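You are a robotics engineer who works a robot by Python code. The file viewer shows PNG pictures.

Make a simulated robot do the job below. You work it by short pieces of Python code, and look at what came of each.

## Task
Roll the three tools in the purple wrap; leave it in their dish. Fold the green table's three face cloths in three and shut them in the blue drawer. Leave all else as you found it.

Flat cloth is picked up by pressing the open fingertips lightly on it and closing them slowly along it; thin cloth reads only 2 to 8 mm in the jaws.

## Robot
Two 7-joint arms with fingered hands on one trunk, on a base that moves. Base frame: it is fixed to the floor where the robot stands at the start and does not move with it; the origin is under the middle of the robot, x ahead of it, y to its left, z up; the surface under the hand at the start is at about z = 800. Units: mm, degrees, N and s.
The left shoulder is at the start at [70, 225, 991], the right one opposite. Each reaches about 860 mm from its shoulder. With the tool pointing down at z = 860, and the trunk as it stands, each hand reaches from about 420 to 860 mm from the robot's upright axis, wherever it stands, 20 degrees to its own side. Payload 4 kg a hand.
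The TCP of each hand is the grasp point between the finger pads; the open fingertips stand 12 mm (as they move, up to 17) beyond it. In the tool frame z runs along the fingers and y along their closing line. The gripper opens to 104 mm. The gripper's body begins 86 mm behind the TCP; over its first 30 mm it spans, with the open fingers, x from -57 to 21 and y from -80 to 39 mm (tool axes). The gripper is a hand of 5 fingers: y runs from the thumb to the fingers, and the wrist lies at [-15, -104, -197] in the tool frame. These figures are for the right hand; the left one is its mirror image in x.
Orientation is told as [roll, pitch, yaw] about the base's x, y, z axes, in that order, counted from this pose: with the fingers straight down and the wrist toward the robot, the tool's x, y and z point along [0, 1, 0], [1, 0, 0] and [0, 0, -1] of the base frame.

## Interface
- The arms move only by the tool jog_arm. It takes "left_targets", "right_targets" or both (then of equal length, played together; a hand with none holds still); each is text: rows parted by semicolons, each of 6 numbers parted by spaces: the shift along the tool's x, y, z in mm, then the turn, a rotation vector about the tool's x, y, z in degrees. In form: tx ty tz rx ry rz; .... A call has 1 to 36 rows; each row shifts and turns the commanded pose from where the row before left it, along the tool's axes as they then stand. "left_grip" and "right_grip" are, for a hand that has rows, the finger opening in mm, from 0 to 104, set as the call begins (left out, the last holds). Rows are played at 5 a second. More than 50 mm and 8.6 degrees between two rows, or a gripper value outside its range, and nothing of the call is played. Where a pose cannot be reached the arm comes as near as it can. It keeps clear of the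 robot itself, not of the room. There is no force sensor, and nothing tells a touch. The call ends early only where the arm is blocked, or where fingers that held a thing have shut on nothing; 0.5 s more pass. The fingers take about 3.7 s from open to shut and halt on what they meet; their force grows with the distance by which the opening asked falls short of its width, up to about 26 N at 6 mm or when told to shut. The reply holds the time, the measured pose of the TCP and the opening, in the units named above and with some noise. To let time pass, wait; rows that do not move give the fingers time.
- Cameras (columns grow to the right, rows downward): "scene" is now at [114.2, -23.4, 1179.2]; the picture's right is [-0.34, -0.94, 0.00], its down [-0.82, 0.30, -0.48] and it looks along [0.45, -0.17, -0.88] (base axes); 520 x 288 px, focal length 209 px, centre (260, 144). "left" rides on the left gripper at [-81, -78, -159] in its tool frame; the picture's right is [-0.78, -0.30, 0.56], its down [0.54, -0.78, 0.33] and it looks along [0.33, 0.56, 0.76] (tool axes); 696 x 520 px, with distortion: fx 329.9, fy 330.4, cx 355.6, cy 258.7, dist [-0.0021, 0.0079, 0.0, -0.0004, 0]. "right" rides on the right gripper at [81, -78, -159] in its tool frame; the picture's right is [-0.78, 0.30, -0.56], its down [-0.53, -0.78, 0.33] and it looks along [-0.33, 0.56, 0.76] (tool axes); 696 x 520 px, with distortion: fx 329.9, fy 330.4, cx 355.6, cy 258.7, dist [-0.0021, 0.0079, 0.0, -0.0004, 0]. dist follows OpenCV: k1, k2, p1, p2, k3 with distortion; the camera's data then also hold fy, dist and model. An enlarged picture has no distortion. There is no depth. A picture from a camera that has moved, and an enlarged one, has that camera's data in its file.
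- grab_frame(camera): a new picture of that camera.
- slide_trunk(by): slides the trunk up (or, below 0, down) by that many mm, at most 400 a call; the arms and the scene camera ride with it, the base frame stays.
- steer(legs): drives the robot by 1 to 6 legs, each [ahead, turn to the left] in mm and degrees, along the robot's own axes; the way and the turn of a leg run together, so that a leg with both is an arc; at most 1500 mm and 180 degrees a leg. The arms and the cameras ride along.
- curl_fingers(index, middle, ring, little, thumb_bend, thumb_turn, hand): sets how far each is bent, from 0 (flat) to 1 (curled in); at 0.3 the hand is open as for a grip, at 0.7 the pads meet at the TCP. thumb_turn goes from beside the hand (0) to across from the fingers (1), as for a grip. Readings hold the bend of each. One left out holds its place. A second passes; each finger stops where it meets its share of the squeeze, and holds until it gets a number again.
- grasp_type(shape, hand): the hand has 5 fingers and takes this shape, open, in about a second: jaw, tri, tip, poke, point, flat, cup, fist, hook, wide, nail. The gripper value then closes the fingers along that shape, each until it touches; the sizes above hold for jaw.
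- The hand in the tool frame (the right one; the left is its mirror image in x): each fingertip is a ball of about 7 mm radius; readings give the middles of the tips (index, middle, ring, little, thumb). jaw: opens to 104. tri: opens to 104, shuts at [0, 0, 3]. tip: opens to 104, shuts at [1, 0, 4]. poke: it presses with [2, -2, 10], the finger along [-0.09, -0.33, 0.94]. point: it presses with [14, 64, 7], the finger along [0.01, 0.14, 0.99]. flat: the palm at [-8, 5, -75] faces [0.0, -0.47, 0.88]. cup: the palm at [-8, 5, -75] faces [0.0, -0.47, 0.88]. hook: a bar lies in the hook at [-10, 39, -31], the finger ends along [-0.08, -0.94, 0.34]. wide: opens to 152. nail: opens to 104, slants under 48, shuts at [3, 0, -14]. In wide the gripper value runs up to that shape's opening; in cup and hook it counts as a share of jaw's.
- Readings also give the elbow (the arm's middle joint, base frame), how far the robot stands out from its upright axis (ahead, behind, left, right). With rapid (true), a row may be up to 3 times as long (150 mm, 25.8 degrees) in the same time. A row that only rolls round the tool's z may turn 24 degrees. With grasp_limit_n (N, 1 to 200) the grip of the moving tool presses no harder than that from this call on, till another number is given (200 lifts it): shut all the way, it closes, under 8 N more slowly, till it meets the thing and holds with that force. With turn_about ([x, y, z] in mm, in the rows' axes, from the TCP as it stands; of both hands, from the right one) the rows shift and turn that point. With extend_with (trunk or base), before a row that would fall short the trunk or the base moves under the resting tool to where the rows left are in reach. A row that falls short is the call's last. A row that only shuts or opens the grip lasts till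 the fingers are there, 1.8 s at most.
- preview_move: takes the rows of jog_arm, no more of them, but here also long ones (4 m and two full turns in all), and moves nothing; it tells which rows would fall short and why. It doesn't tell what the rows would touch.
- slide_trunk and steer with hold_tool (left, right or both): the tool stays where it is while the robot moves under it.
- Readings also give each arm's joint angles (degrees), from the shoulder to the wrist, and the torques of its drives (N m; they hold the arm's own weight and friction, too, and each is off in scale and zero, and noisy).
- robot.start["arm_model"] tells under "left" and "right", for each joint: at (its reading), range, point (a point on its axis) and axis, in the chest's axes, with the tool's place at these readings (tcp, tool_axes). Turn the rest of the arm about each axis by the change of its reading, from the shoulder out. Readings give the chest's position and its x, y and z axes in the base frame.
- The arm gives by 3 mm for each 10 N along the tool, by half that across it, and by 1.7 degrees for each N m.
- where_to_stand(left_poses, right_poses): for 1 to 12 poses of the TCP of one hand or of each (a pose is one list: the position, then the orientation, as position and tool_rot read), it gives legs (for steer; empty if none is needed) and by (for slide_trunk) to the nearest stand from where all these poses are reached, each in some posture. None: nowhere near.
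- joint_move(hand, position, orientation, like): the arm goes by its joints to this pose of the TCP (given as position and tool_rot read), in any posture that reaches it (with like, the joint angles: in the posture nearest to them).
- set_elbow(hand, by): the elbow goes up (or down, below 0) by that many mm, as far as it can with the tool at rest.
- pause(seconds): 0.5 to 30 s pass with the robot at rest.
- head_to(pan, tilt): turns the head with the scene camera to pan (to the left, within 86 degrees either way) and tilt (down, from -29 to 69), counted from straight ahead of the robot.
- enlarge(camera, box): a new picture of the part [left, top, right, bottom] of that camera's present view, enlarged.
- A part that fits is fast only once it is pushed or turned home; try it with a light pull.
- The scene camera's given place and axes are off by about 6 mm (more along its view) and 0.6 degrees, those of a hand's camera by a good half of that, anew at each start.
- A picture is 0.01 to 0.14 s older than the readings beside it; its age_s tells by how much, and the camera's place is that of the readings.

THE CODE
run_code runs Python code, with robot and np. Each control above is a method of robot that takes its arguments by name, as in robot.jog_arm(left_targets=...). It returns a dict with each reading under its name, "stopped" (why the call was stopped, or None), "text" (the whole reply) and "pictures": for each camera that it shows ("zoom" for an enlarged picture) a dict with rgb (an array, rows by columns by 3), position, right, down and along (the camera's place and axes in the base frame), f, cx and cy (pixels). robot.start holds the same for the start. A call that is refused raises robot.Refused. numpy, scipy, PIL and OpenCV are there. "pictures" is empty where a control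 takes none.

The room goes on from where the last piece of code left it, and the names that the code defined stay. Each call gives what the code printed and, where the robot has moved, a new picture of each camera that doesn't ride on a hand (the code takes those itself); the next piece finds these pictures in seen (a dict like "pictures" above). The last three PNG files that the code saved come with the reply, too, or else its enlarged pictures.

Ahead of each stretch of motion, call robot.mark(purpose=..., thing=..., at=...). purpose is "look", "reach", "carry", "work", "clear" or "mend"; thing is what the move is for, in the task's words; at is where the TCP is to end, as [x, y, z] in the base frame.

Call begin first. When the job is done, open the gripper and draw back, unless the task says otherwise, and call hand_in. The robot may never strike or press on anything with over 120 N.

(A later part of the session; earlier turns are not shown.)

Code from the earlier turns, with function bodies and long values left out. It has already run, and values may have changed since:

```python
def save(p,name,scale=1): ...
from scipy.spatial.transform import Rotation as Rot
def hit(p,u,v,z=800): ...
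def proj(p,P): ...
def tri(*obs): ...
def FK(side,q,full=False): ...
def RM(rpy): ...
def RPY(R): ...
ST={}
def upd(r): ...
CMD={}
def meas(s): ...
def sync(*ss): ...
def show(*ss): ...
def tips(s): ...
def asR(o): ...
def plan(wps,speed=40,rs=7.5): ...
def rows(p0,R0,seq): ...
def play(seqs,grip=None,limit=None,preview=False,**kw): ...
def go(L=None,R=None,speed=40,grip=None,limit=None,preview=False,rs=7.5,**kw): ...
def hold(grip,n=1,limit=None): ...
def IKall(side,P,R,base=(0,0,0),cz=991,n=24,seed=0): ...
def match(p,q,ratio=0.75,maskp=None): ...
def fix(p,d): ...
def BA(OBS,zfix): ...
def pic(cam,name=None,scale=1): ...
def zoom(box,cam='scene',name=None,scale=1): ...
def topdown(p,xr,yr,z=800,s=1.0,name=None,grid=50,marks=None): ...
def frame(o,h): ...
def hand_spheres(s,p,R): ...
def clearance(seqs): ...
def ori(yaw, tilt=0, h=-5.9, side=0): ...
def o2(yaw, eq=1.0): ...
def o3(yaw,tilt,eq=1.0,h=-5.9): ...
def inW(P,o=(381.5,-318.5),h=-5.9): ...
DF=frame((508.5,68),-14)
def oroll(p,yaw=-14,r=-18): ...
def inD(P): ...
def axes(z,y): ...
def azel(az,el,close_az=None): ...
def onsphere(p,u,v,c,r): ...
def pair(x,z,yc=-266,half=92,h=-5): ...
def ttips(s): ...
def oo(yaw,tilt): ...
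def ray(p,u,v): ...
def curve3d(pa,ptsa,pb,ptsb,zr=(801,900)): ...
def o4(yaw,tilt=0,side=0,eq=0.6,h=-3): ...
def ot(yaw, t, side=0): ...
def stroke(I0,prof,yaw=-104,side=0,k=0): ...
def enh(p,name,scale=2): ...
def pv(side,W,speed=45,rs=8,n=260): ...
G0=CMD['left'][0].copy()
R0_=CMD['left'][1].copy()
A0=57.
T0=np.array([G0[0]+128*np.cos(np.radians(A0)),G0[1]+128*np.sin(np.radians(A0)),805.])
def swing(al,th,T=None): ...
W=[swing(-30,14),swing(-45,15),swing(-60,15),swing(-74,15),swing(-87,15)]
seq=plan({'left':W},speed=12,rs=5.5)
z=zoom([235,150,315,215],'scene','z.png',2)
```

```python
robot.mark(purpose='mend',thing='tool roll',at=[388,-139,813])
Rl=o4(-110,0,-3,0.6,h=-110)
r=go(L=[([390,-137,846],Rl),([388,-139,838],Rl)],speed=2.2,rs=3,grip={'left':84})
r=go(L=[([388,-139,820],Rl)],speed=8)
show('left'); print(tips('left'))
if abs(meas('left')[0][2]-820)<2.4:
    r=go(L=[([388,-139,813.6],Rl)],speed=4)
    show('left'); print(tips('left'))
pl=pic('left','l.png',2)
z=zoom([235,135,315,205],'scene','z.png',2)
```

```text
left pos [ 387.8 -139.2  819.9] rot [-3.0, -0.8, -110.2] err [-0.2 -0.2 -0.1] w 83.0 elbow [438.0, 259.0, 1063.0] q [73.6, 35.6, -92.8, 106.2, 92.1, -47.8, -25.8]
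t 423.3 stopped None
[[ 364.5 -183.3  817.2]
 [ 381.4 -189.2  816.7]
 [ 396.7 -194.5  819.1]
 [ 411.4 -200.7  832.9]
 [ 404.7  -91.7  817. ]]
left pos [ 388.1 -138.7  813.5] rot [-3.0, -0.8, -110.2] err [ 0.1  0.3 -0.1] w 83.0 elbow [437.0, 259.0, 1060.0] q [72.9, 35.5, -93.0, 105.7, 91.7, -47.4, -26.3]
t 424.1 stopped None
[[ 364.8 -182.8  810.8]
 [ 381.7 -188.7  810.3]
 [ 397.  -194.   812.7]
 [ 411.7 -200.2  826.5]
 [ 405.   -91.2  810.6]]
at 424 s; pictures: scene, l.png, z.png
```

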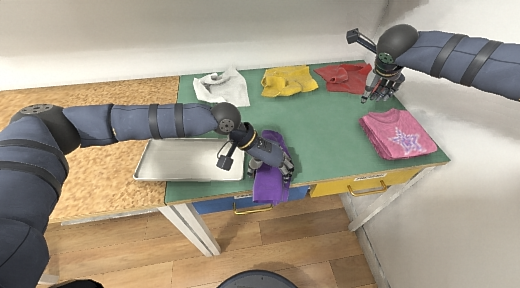

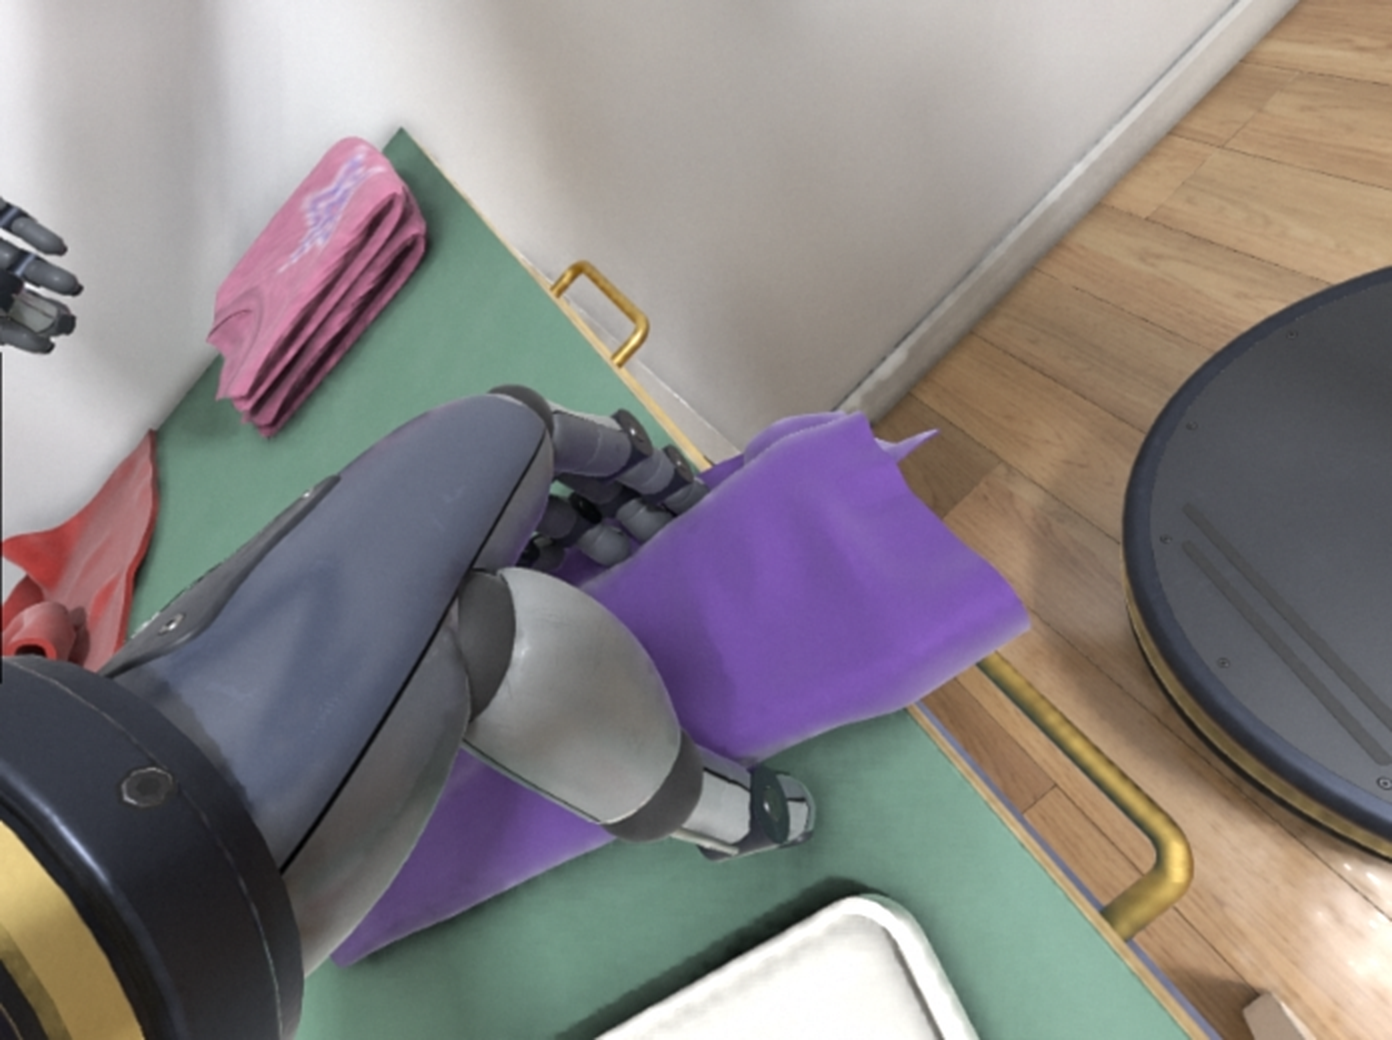

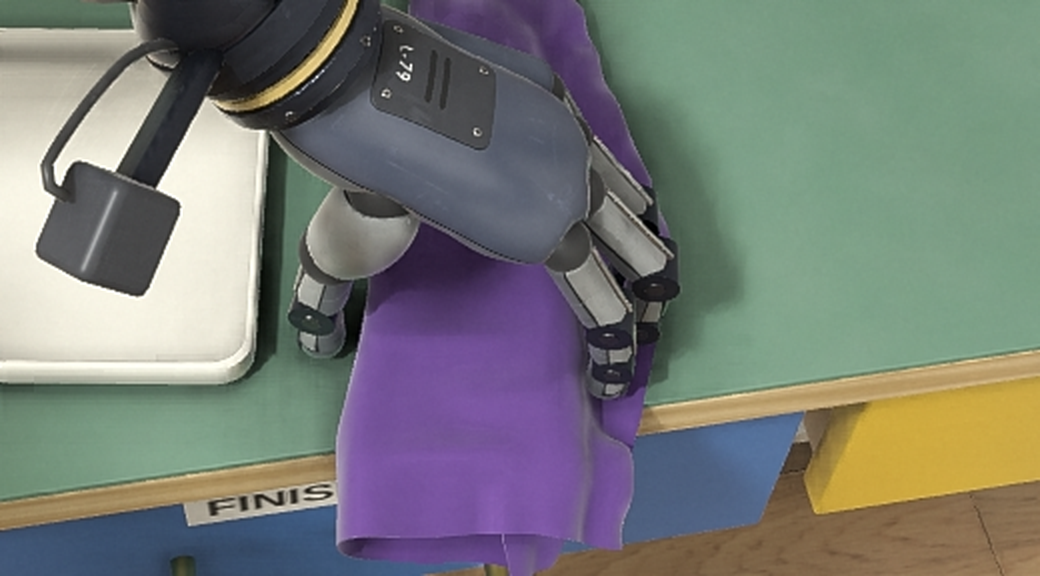

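```python
seq={'left':[(np.array([388,-139,813.2]),Rl)]*6+[(np.array([388,-139,812.6]),Rl)]*4}
r=play(seq,grip={'left':44},limit=14)
show('left'); print(ttips('left')); print(tips('left'))
G0=CMD['left'][0].copy(); R0_=CMD['left'][1].copy(); A0=-20.
T0=np.array([G0[0]+128*np.cos(np.radians(A0)),G0[1]+128*np.sin(np.radians(A0)),805.]); print(T0)
tab=[(-20,5,(508,-183,805)),(-22,10.5,(508,-183,805)),(-28,14,(508,-183,805)),(-36,15,(507,-182,805)),(-44,15,(505,-180,805)),(-52,15,(502,-176,805)),(-60,15,(498,-169,805)),(-68,15,(494,-158,806)),(-76,14,(490,-141,809)),(-83.5,11.5,(488,-118,814)),(-91,9,(488,-90,820)),(-99,8.5,(490,-60,820)),(-106,9.5,(495,-33,815)),(-111,10.5,(499,-13,811)),(-112,9,(501,-5,809.5)),(-108,5.5,(501,-4,809.5)),(-104,2.5,(501,-4,809.5)),(-101,0.5,(501,-4,809.5))]
W=[swing(a_,t_,T_) for a_,t_,T_ in tab]
prev=(G0,R0_)
for w in W:
    print(np.round(w[0]),np.round(inD(w[0])),round(np.linalg.norm(w[0]-prev[0]),1),round(np.degrees(Rot.from_matrix(prev[1].T@w[1]).magnitude()),1)); prev=w
play({'left':W},preview=True)
pl=pic('left','l.png',2)
```

```text
left pos [ 388.3 -138.4  813.6] rot [-3.0, -0.7, -110.2] err [0.3 0.6 1. ] w 51.5 elbow [437.0, 259.0, 1060.0] q [72.9, 35.5, -93.0, 105.7, 91.7, -47.5, -26.3]
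t 426.8 stopped None
[[ -6.2  34.1   4. ]
 [ 10.5  34.1   4.4]
 [ 26.5  33.1  -0.3]
 [ 41.2  30.5 -12.1]
 [ -0.8 -34.3   3. ]]
[[ 370.5 -168.2  810.3]
 [ 386.1 -174.   809.1]
 [ 401.7 -178.6  812.9]
 [ 417.  -181.3  823.9]
 [ 399.2 -105.9  810.2]]
[ 508.3 -182.8  805. ]
[ 389. -140.  824.] [ -66. -230.  824.] 11.2 5.0
[ 393. -136.  836.] [ -63. -226.  836.] 13.1 5.9
[ 400. -126.  843.] [ -58. -214.  843.] 15.1 6.9
[ 409. -110.  845.] [ -54. -197.  846.] 17.5 8.1
[417. -95. 845.] [ -49. -181.  846.] 17.5 8.0
[427. -80. 845.] [ -43. -163.  846.] 18.1 8.0
[437. -64. 845.] [ -37. -145.  846.] 19.3 8.0
[448. -45. 846.] [ -31. -124.  846.] 21.6 8.0
[460. -22. 847.] [-25. -99. 847.] 25.9 8.1
[474.   5. 847.] [-18. -69. 847.] 30.6 7.9
[490.  35. 848.] [-10. -36. 848.] 34.2 7.9
[510.  64. 846.] [  2.  -4. 846.] 34.7 8.0
[529.  87. 844.] [ 16.  24. 844.] 30.7 7.1
[544. 103. 842.] [ 26.  43. 842.] 21.5 5.1
[548. 111. 837.] [ 28.  51. 837.] 10.2 1.8
[540. 116. 829.] [ 19.  55. 829.] 12.2 5.3
[532. 120. 823.] [ 10.  56. 823.] 11.1 5.0
[525. 122. 818.] [  3.  56. 818.] 8.0 3.6
18 rows: every row is in reach
left fingertips at the last pose, as now bent (base frame): [[493.0, 134.0, 815.0], [490.0, 118.0, 814.0], [488.0, 102.0, 817.0], [488.0, 86.0, 828.0], [559.0, 116.0, 815.0]]
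at 427 s; pictures: scene, l.png
```

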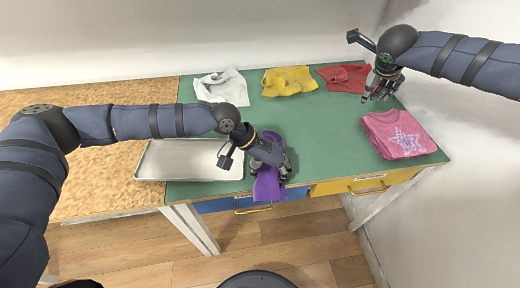

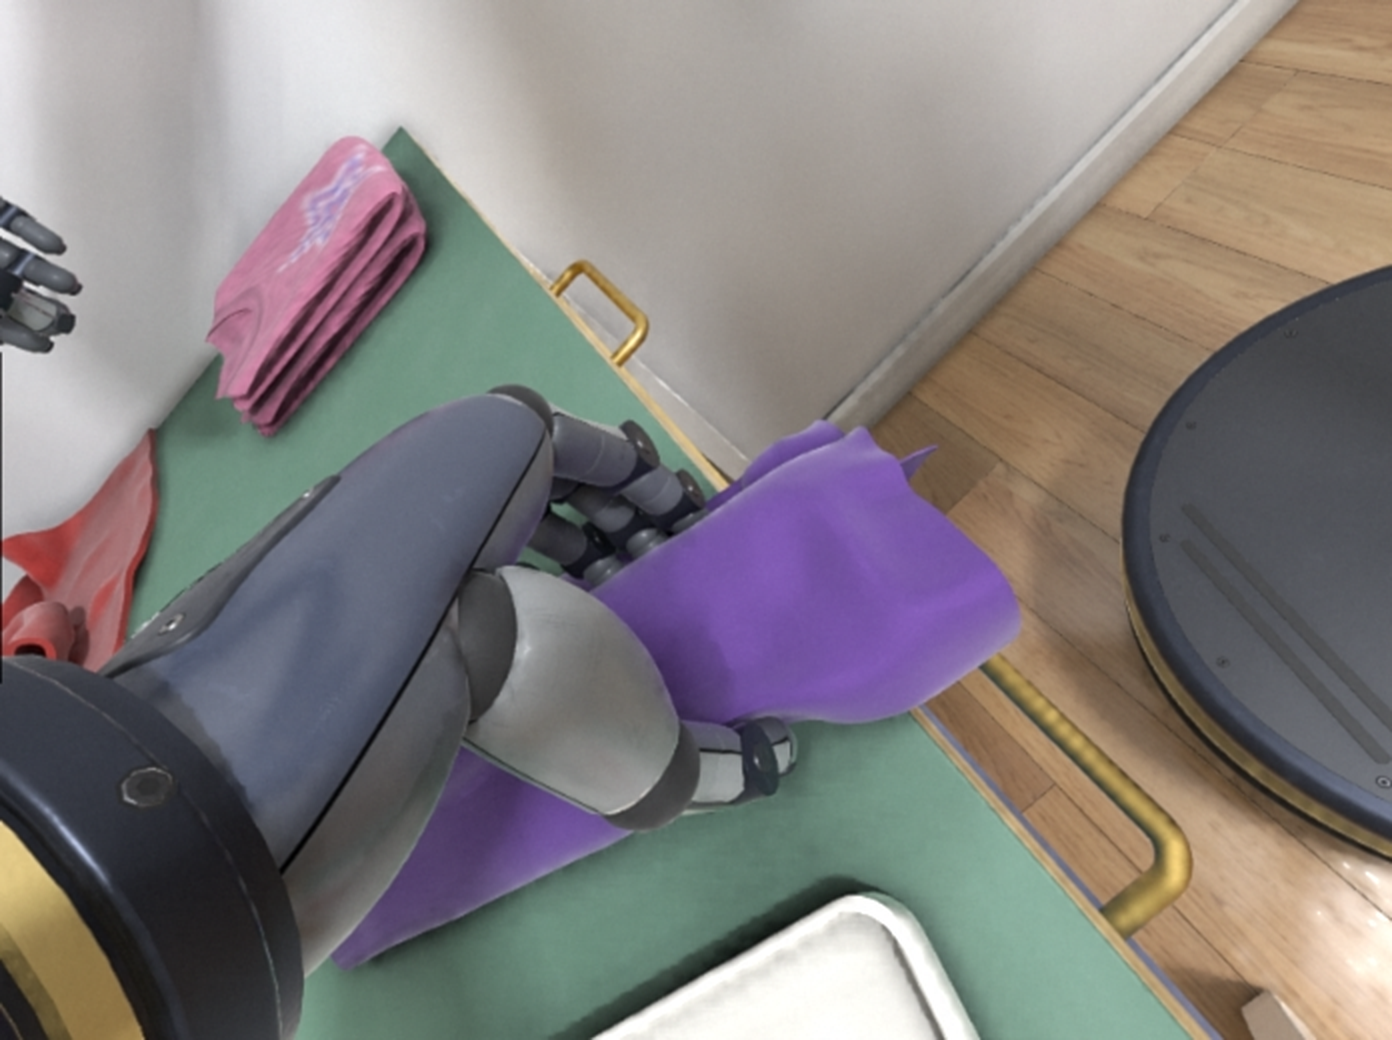

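```python
robot.mark(purpose='carry',thing='tool roll into the dish',at=[525,122,818])
r=play({'left':W})
show('left'); print(ttips('left'))
pl=pic('left','l.png',1)
z=zoom([120,115,270,200],'scene','z.png',2)
```

```text
left pos [525.8 121.5 820.2] rot [-3.6, -0.3, 168.9] err [ 0.4 -0.1  2. ] w 51.1 elbow [435.0, 298.0, 1121.0] q [84.9, 43.0, -106.1, 76.7, 113.2, -100.4, -138.2]
t 430.8 stopped None
[[ -6.2  34.1   4. ]
 [ 11.3  32.9   4.4]
 [ 26.4  31.6   0.7]
 [ 41.2  30.5 -12. ]
 [ -0.8 -34.3   3. ]]
at 431 s; pictures: scene, l.png, z.png
```

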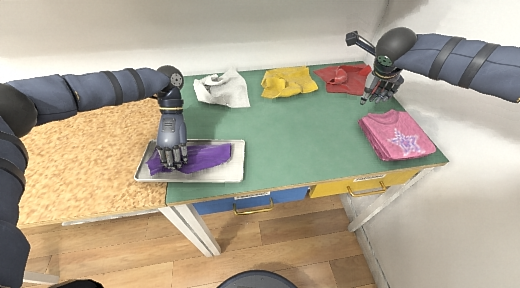

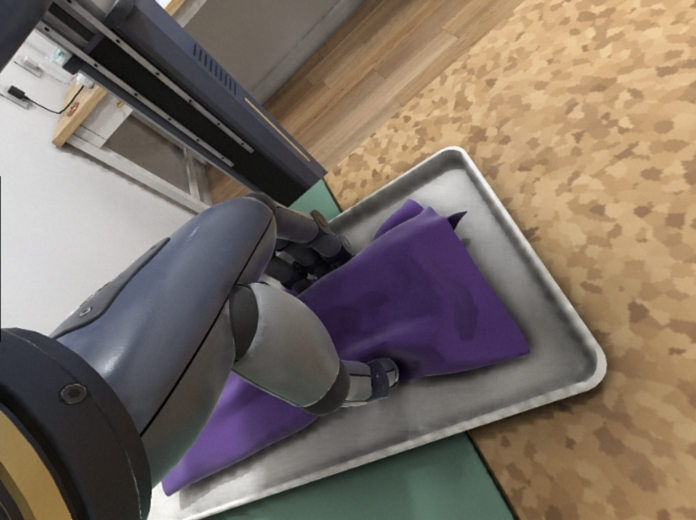

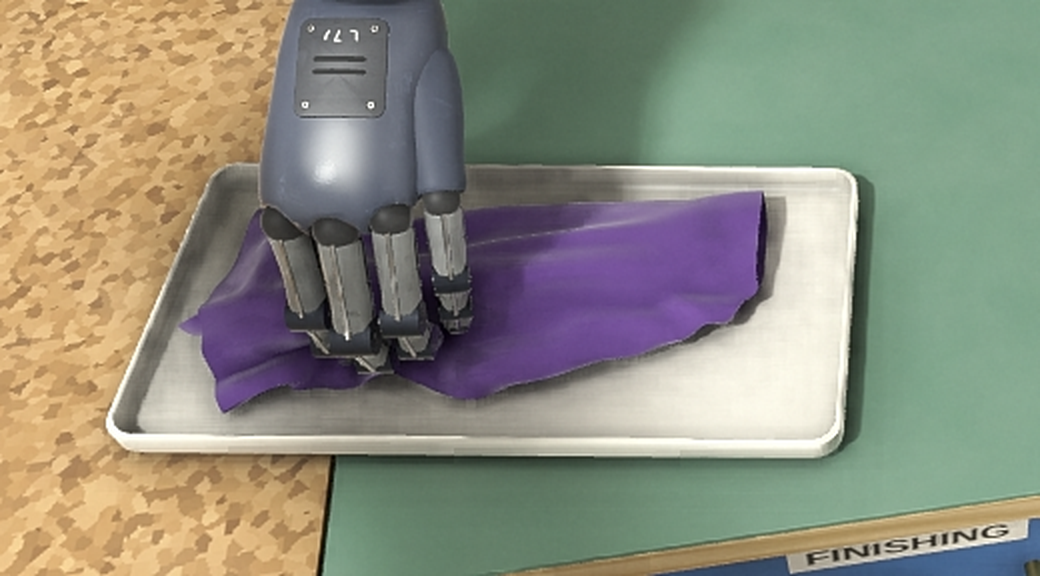

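```python
al=np.radians(-101); ea=np.array([np.cos(al),np.sin(al),0]); eu=np.array([np.cos(np.radians(-11)),np.sin(np.radians(-11)),0])
Gc,Rc=swing(-101,0,(501,-4,810.5)); Cc=Gc+Rc[:,2]*3.5; print(Gc,Cc)
def tuck(dz,phi,du,dzt,dut=None):
    # dz: lift at the grip, dzt: lift at the tips, phi: tail side down
    dut=du if dut is None else dut
    M1=Rot.from_rotvec(ea*np.radians(phi)*(1 if np.cross(ea,-eu)[2]<0 else -1)).as_matrix()
    th=np.arcsin((dz-dzt)/128); M2=Rot.from_rotvec(np.cross(-ea,[0,0,1.])*th).as_matrix()
    e2=ea*128+eu*(dut-du); M3=Rot.from_euler('z',np.arctan2(e2[1],e2[0])-al).as_matrix()
    M=M3@M2@M1; C=Cc+eu*du+[0,0,dz]; return (C+M@(Gc-Cc),M@Rc)
tb=[(7,6,0,2),(15,13,1,4),(23,20.5,3,6),(31,28,6,8),(38,35.5,10,11),(46,43,15,17),(54,50.5,20,28),(61,57,24,42),(66,60,27,54),(66,60,27,58),
    (57,58,20,51),(47,54,12,42),(38,48,5,33),(30,41,-1,24),(23,33,-5,16),(17,25,-7,10),(12,17,-8,6),(7,9.5,-8,3),(2.5,2.5,-8,1),(1,0,-8,0)]
W=[tuck(*t) for t in tb]; prev=CMD['left']; ti=ttips('left')
for w in W:
    tp=w[0]+ti@w[1].T
    print(np.round(inD(w[0])),'mid',np.round(inD(tp[1])),'thumb',np.round(inD(tp[4])),round(np.linalg.norm(w[0]-prev[0]),1),round(np.degrees(Rot.from_matrix(prev[1].T@w[1]).magnitude()),1)); prev=w
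play({'left':W},preview=True)
```

```text
[525.4 121.6 818.1] [525.4 121.8 814.6]
[  3.  56. 825.] mid [-29.  44. 817.] thumb [ 37.  59. 825.] 6.9 6.2
[  4.  56. 833.] mid [-27.  44. 820.] thumb [ 38.  58. 838.] 7.9 7.5
[  5.  56. 841.] mid [-24.  45. 824.] thumb [ 38.  57. 850.] 8.0 8.0
[  8.  56. 849.] mid [-19.  47. 827.] thumb [ 40.  56. 862.] 8.2 8.0
[ 11.  56. 855.] mid [-12.  49. 831.] thumb [ 41.  55. 872.] 7.6 7.7
[ 16.  56. 863.] mid [ -5.  50. 835.] thumb [ 44.  54. 884.] 9.0 7.6
[ 21.  57. 871.] mid [  4.  51. 841.] thumb [ 45.  54. 895.] 9.0 7.6
[ 24.  57. 878.] mid [ 11.  50. 846.] thumb [ 46.  55. 904.] 7.7 7.2
[ 27.  57. 882.] mid [ 15.  48. 851.] thumb [ 47.  57. 910.] 5.7 4.4
[ 27.  57. 882.] mid [ 15.  48. 851.] thumb [ 47.  58. 910.] 0.1 1.8
[ 20.  57. 874.] mid [  7.  47. 843.] thumb [ 41.  58. 901.] 11.3 2.2
[ 13.  56. 864.] mid [ -2.  46. 834.] thumb [ 35.  58. 890.] 12.6 4.0
[  6.  56. 855.] mid [-12.  45. 827.] thumb [ 31.  58. 878.] 11.0 6.0
[  0.  56. 847.] mid [-21.  45. 822.] thumb [ 28.  57. 867.] 9.6 7.0
[ -3.  56. 840.] mid [-28.  44. 818.] thumb [ 27.  57. 856.] 7.6 8.0
[ -5.  56. 835.] mid [-32.  44. 816.] thumb [ 27.  58. 846.] 6.0 8.0
[ -6.  56. 830.] mid [-35.  44. 815.] thumb [ 28.  58. 837.] 4.9 8.0
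[ -5.  56. 825.] mid [-36.  43. 815.] thumb [ 29.  58. 828.] 4.9 7.6
[ -5.  56. 821.] mid [-37.  43. 814.] thumb [ 30.  58. 819.] 4.5 7.1
[ -4.  56. 819.] mid [-37.  43. 814.] thumb [ 30.  58. 816.] 1.5 2.5
20 rows: every row is in reach
left fingertips at the last pose, as now bent (base frame): [[485.0, 136.0, 816.0], [483.0, 119.0, 814.0], [481.0, 103.0, 818.0], [480.0, 87.0, 829.0], [551.0, 118.0, 815.0]]
at 431 s; pictures: scene
```

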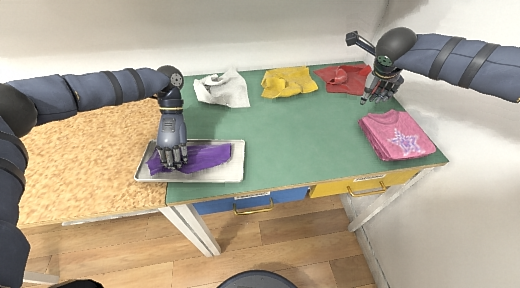

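```python
robot.mark(purpose='work',thing='tool roll tail',at=[518,123,819])
r=play({'left':W})
show('left'); print(ttips('left'))
pl=pic('left','l.png',1)
z=zoom([120,115,270,200],'scene','z.png',2)
```

```text
STOPPED stopped in row 17 (left hand): the held thing left the tool; the commanded pose is now the measured one
left pos [517.4 123.  831.9] rot [-5.9, 19.8, 168.0] err [0. 0. 0.] w 43.0 elbow [413.0, 349.0, 1145.0] q [92.3, 52.9, -109.3, 101.5, 99.4, -86.4, -123.0]
t 434.5 stopped stopped in row 17 (left hand): the held thing left the tool; the commanded pose is now the measured one
[[ -5.7  27.9   4.3]
 [ 12.1  29.6   4.5]
 [ 27.2  29.7   0.3]
 [ 42.6  31.7 -12.7]
 [  0.6 -28.7   3.1]]
at 435 s; pictures: scene, l.png, z.png
```

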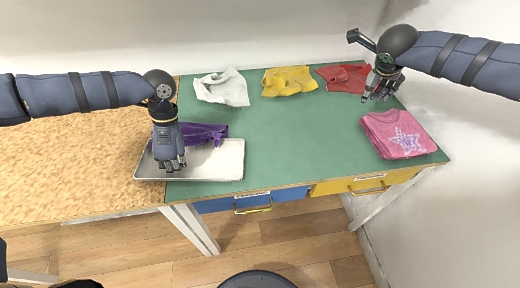

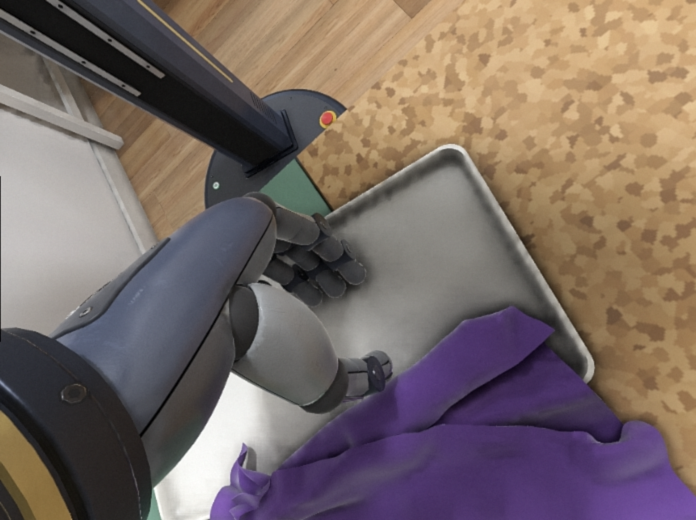

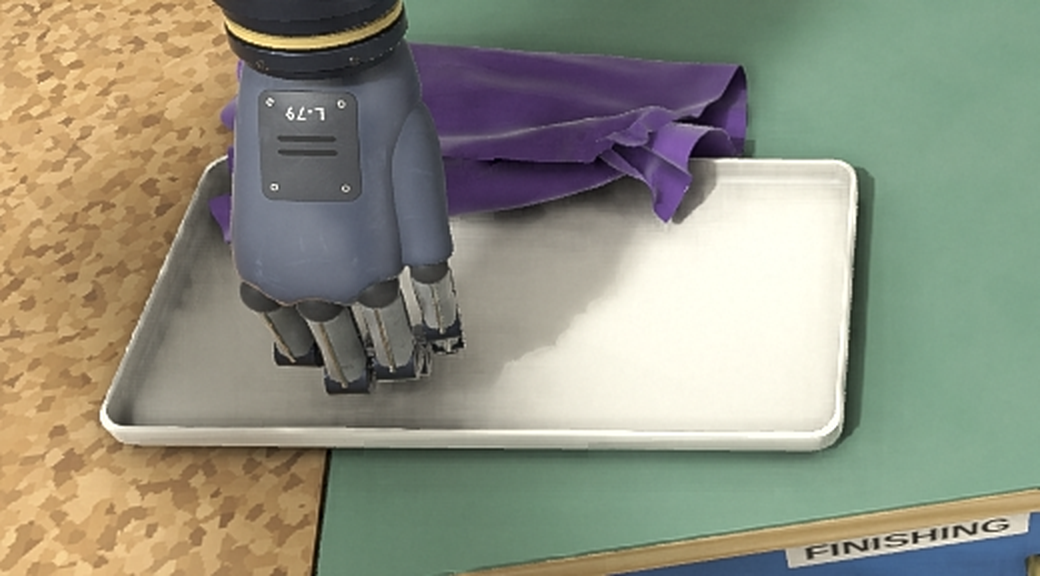

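```python
robot.mark(purpose='mend',thing='tool roll',at=[520,230,900])
seq=plan({'left':[([512,128,865],o4(-188,-10,0,0.6,h=-11)),([520,250,905],o2(-110,0.6))]},speed=[20,30],rs=8)
r=play(seq)
show('left')
pl=pic('left','l.png',2)
z=zoom([130,100,260,175],'scene','z.png',2)
topdown(z,(500,720),(-100,220),z=815,s=3.2,name='t3.png',grid=20)
```

```text
left pos [519.4 250.7 905.2] rot [-0.1, -0.8, -109.9] err [-0.6  0.7  0.2] w 43.9 elbow [289.0, 472.0, 1141.0] q [93.3, 83.6, -100.6, 91.9, 128.2, -79.4, -88.2]
t 437.6 stopped None
at 438 s; pictures: scene, l.png, z.png, t3.png
```

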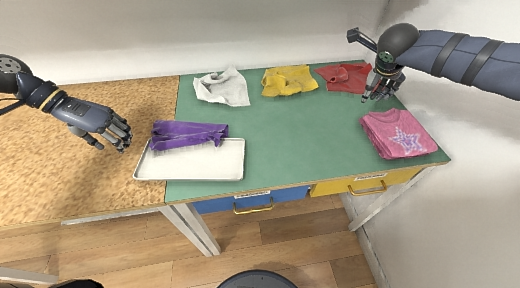

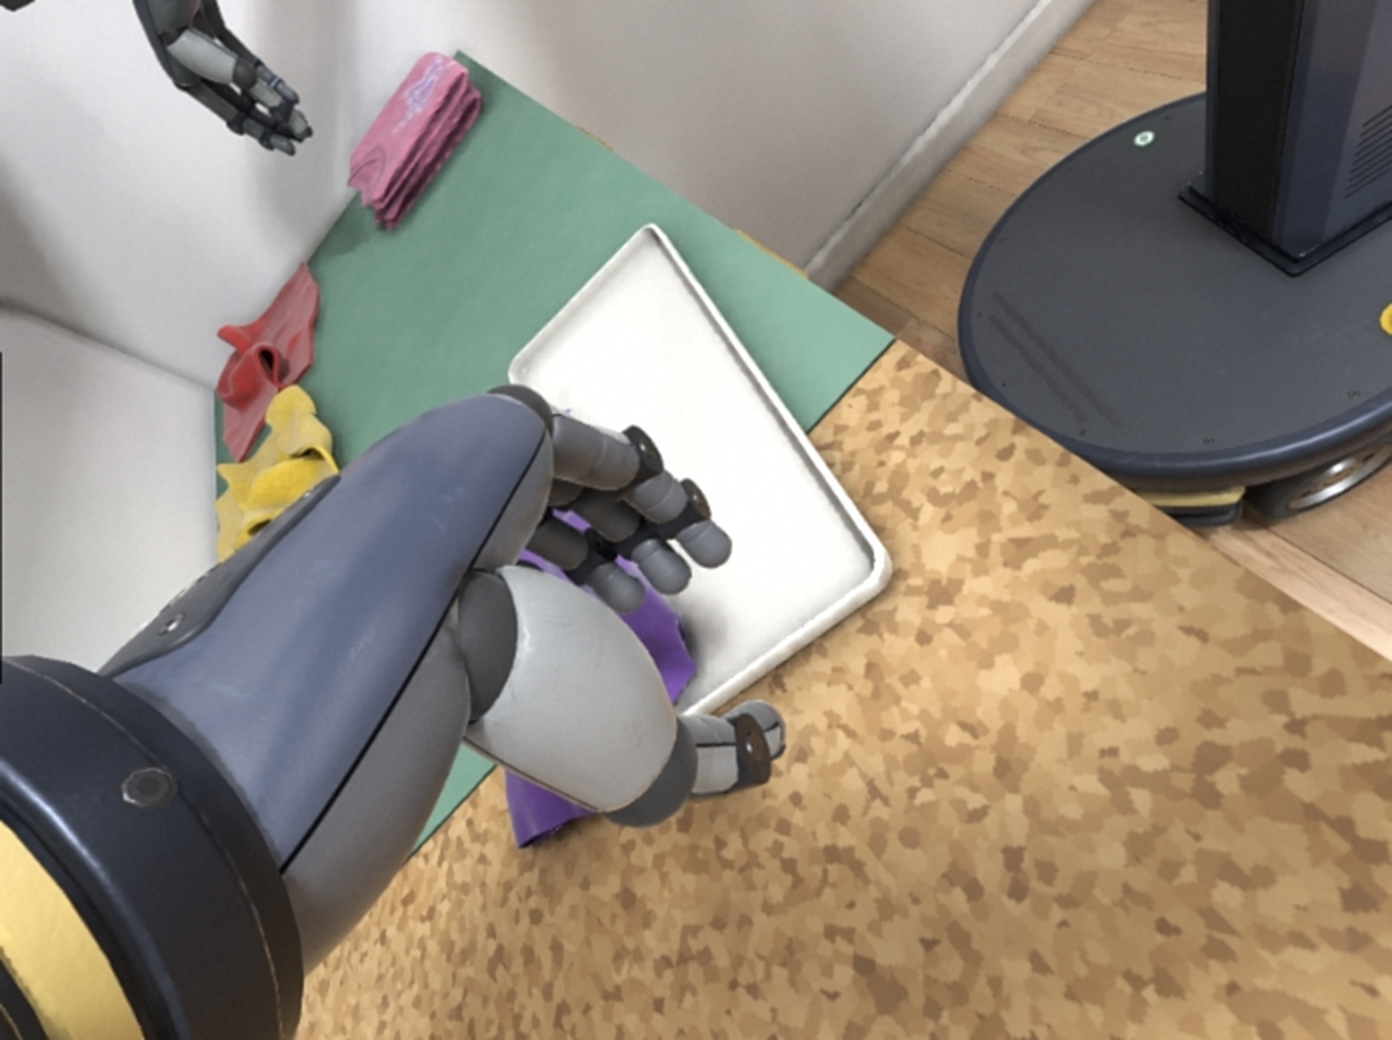

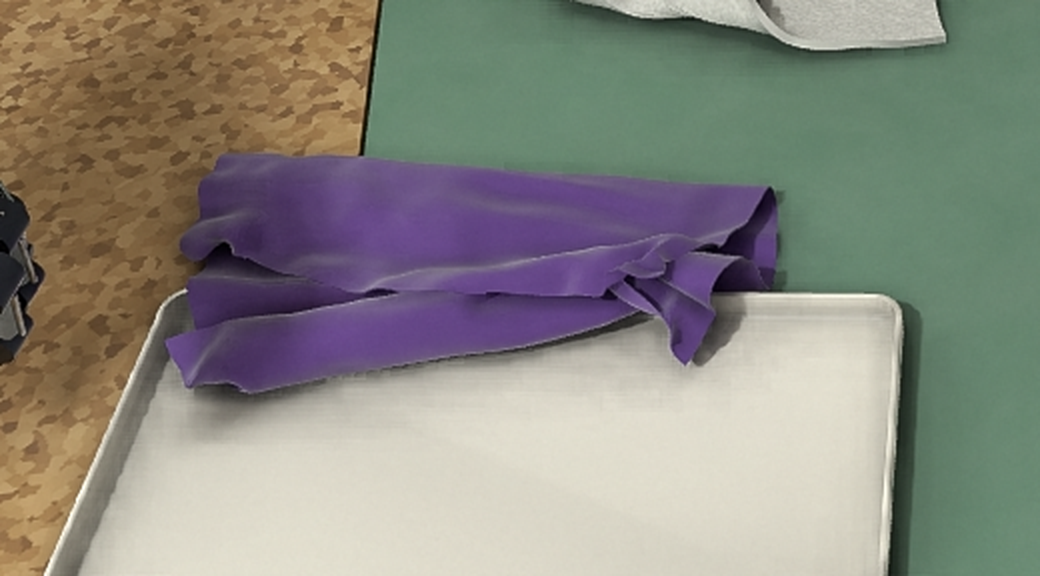

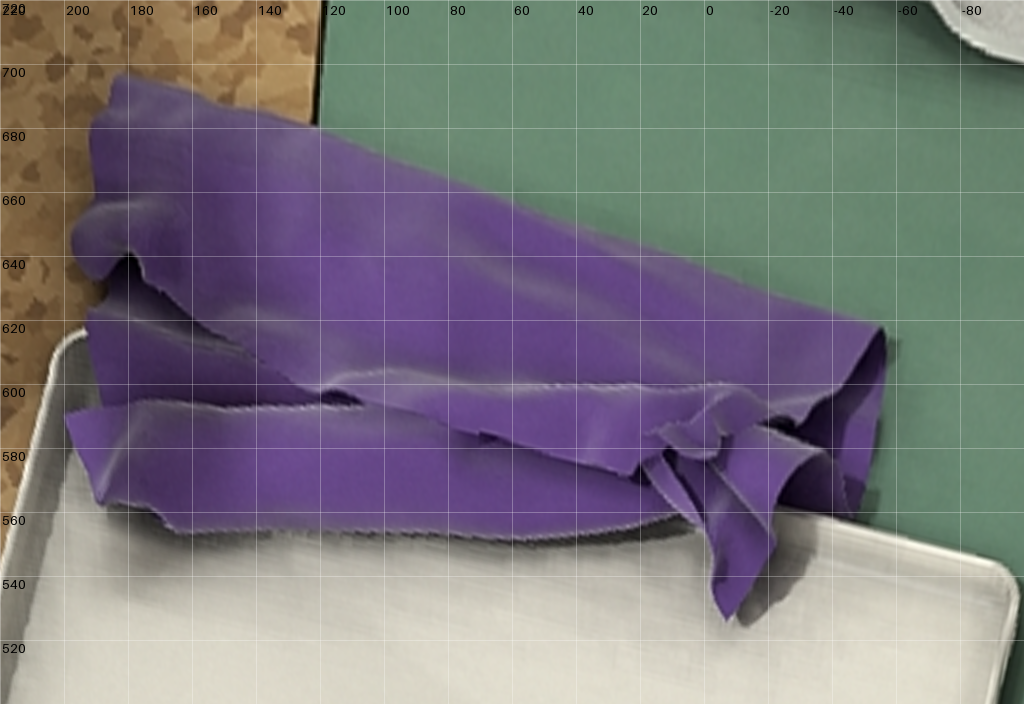

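```python
z1=zoom([145,115,195,155],'scene','z0.png',2); enh(z1,'z1.png',2)
z2=zoom([185,115,235,155],'scene','z2.png',2)
for n_,(u,v) in {'dish near right':(835,450),'dish near left':(105,425)}.items(): pass
zz=zoom([120,115,270,200]); topdown(zz,(400,720),(-130,260),z=817,s=2.5,name='t3.png',grid=20,marks=None)
print([DF(u_,v_,817).round() for u_ in(-75.5,75.5) for v_ in (-153,153)])
```

```text
[array([398., -62., 817.]), array([472., 235., 817.]), array([545., -99., 817.]), array([619., 198., 817.])]
at 438 s; pictures: z1.png, z2.png, t3.png
```

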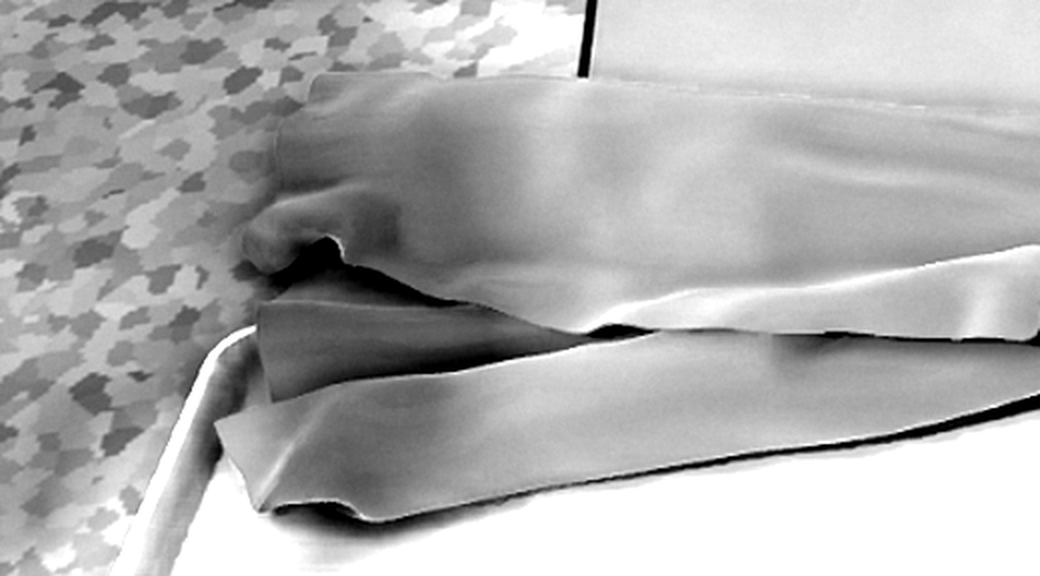

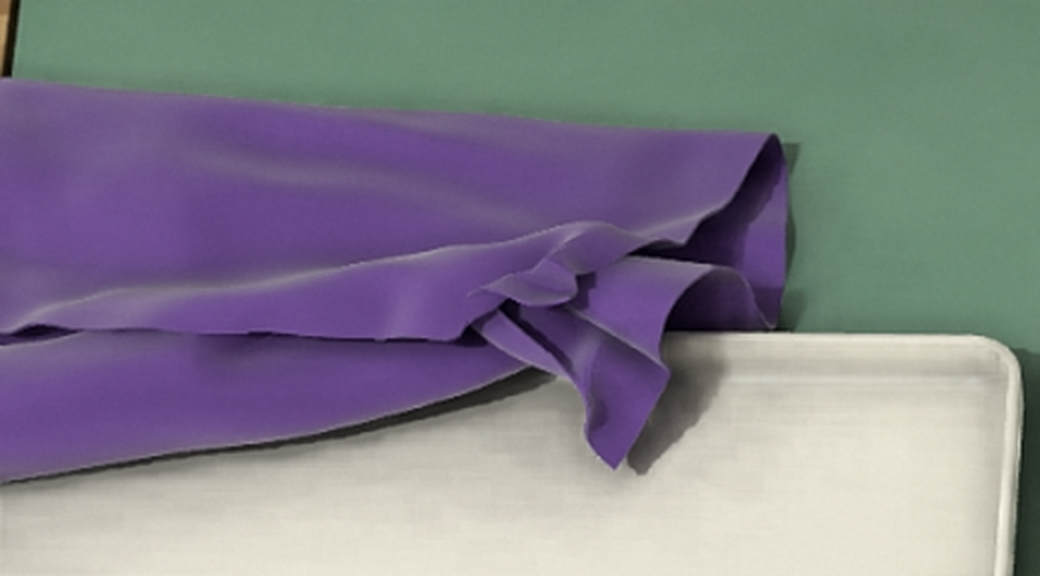

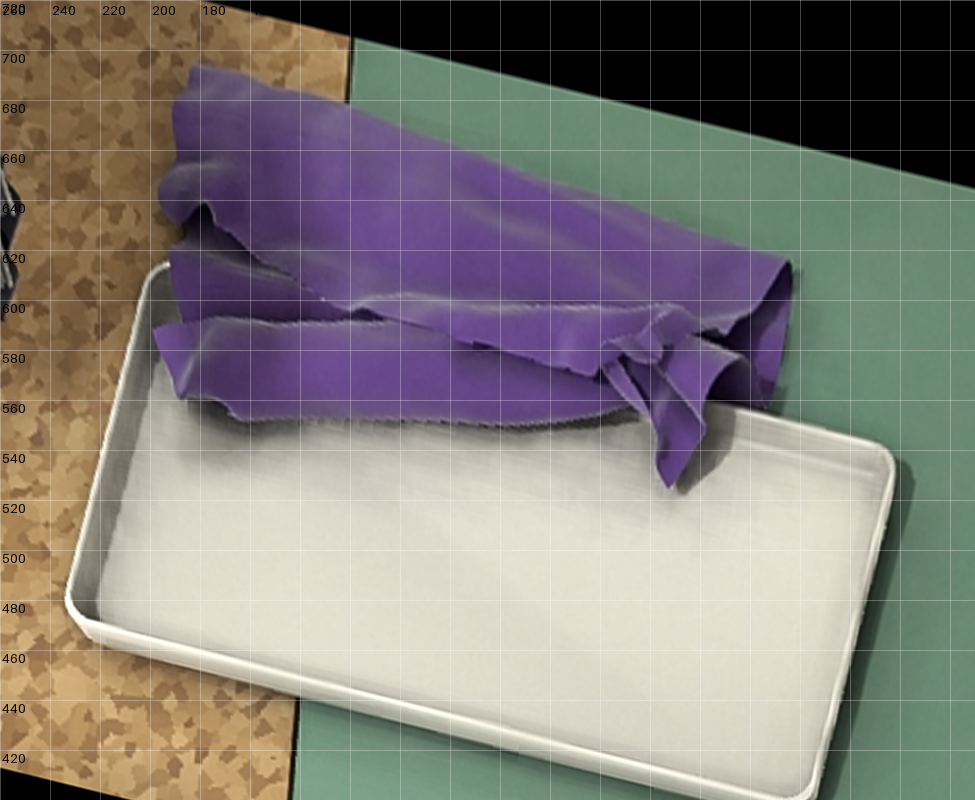

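```python
robot.mark(purpose='mend',thing='tool roll',at=[640,108,865])
r=upd(robot.steer(legs=[[70,10]])); sync('left','right'); print(ST['robot x, y, heading'],r['stopped'])
show('left','right')
Rl=o4(-17,0,0,0.6)
seq=plan({'left':[([600,190,895],o2(-50,0.6)),([640,110,868],Rl)]},speed=35,rs=8)
print(clearance(seq))
r=play(seq,grip={'left':72})
show('left')
pl=pic('left','l.png',2)
z=zoom([120,110,260,190],'scene','z.png',2)
```

```text
[52.4, -18.9, -9.7] None
left pos [532.1 323.3 906.1] rot [0.0, -0.7, -99.9] err [0. 0. 0.] w 43.9 elbow [267.0, 501.0, 1141.0] q [93.3, 83.6, -100.5, 92.0, 128.1, -79.5, -88.2]
right pos [ 661.  -397.1  930.2] rot [2.9, 3.4, -49.5] err [0. 0. 0.] w 20.3 elbow [312.9, -491.0, 1177.0] q [98.9, 39.5, -105.5, 83.1, -116.0, 75.9, -89.9]
t 439.3 stopped None
[536, 516, 497, 479, 461, 444, 428, 413, 386, 352, 320]
left pos [640.5 110.  868. ] rot [-0.1, -0.8, -16.8] err [0.5 0.  0. ] w 69.7 elbow [395.0, 419.0, 1136.0] q [90.1, 56.9, -104.1, 111.5, 51.0, -54.5, 62.2]
t 442.1 stopped None
at 442 s; pictures: scene, l.png, z.png
```

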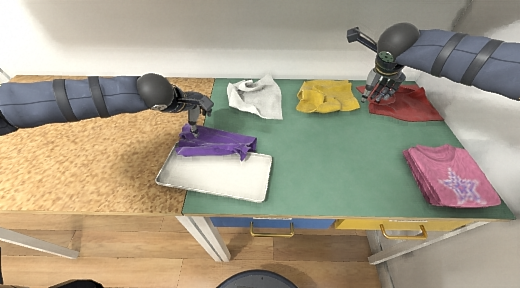

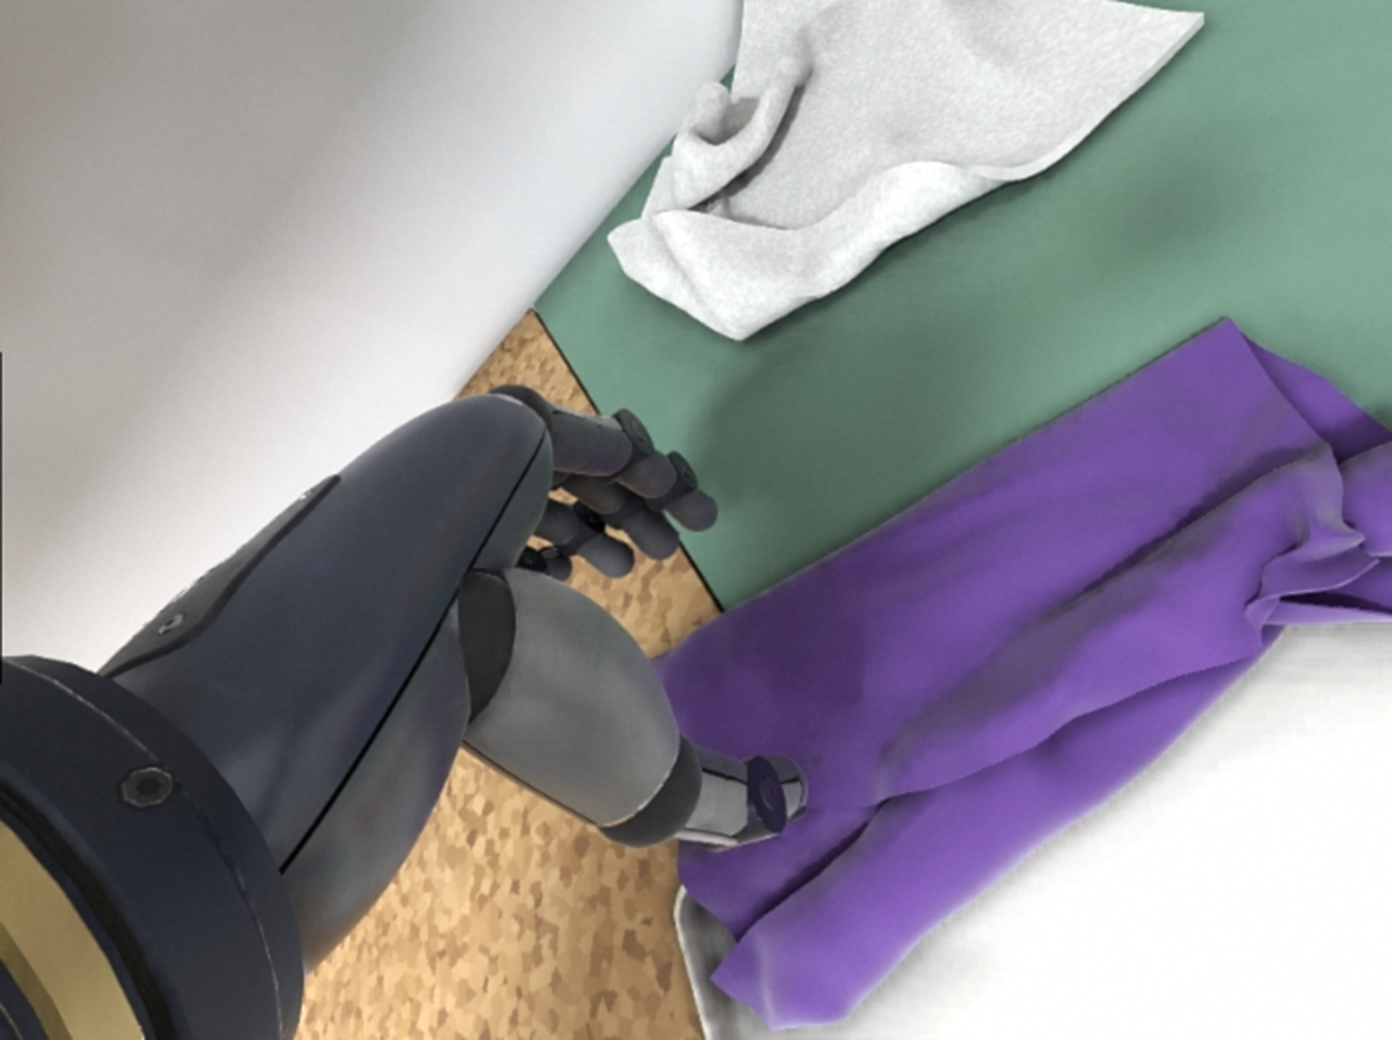

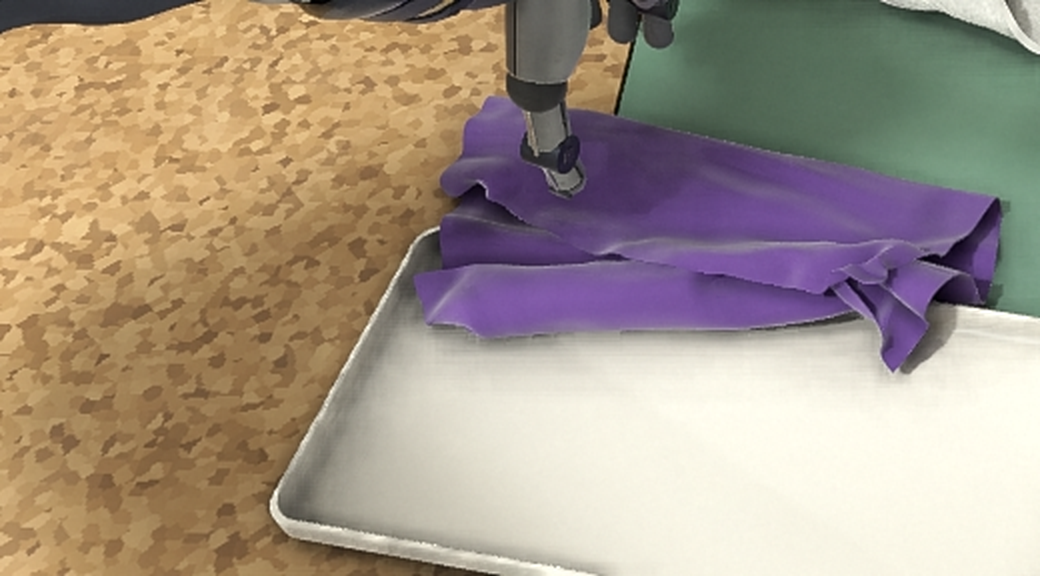

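```python
print('ear',tri((z,415/2,273/2),(pl,712/2,977/2)))
print('band corner',tri((z,428/2,322/2),(pl,778/2,1027/2)))
print('band fold',tri((z,485/2,338/2),(pl,843/2,1020/2)))
print('far fold tip end',tri((z,999/2,198/2),(pl,1228/2,318/2)))
print('top edge notch',tri((z,603/2,253/2),(pl,880/2,800/2)))
print('curl',tri((z,833/2,283/2),(pl,1248/2,610/2)))
print('dish far-left',hit(z,418/2,236/2,817),hit(pl,678/2,900/2,817))
a=zoom([320,230,560,480],'left'); enh(a,'zl.png',2)
topdown(pl,(520,720),(-70,220),z=820,s=3.5,name='t2.png',grid=20)
topdown(z,(520,720),(-70,220),z=820,s=3.5,name='t3.png',grid=20)
```

```text
ear (array([586.7, 196.6, 819.1]), [0.9, 0.9])
band corner (array([566.1, 189.5, 810.9]), [1.4, 1.4])
band fold (array([555.7, 165.5, 813.4]), [1.0, 1.0])
far fold tip end (array([621. , -56.8, 811. ]), [0.4, 0.4])
top edge notch (array([588.1, 115.3, 825.5]), [0.7, 0.7])
curl (array([560.7,  15.4, 833.1]), [1.1, 1.1])
dish far-left [609.8 200.9 817. ] [611.6 195.7 817. ]
at 442 s; pictures: zl.png, t2.png, t3.png
```

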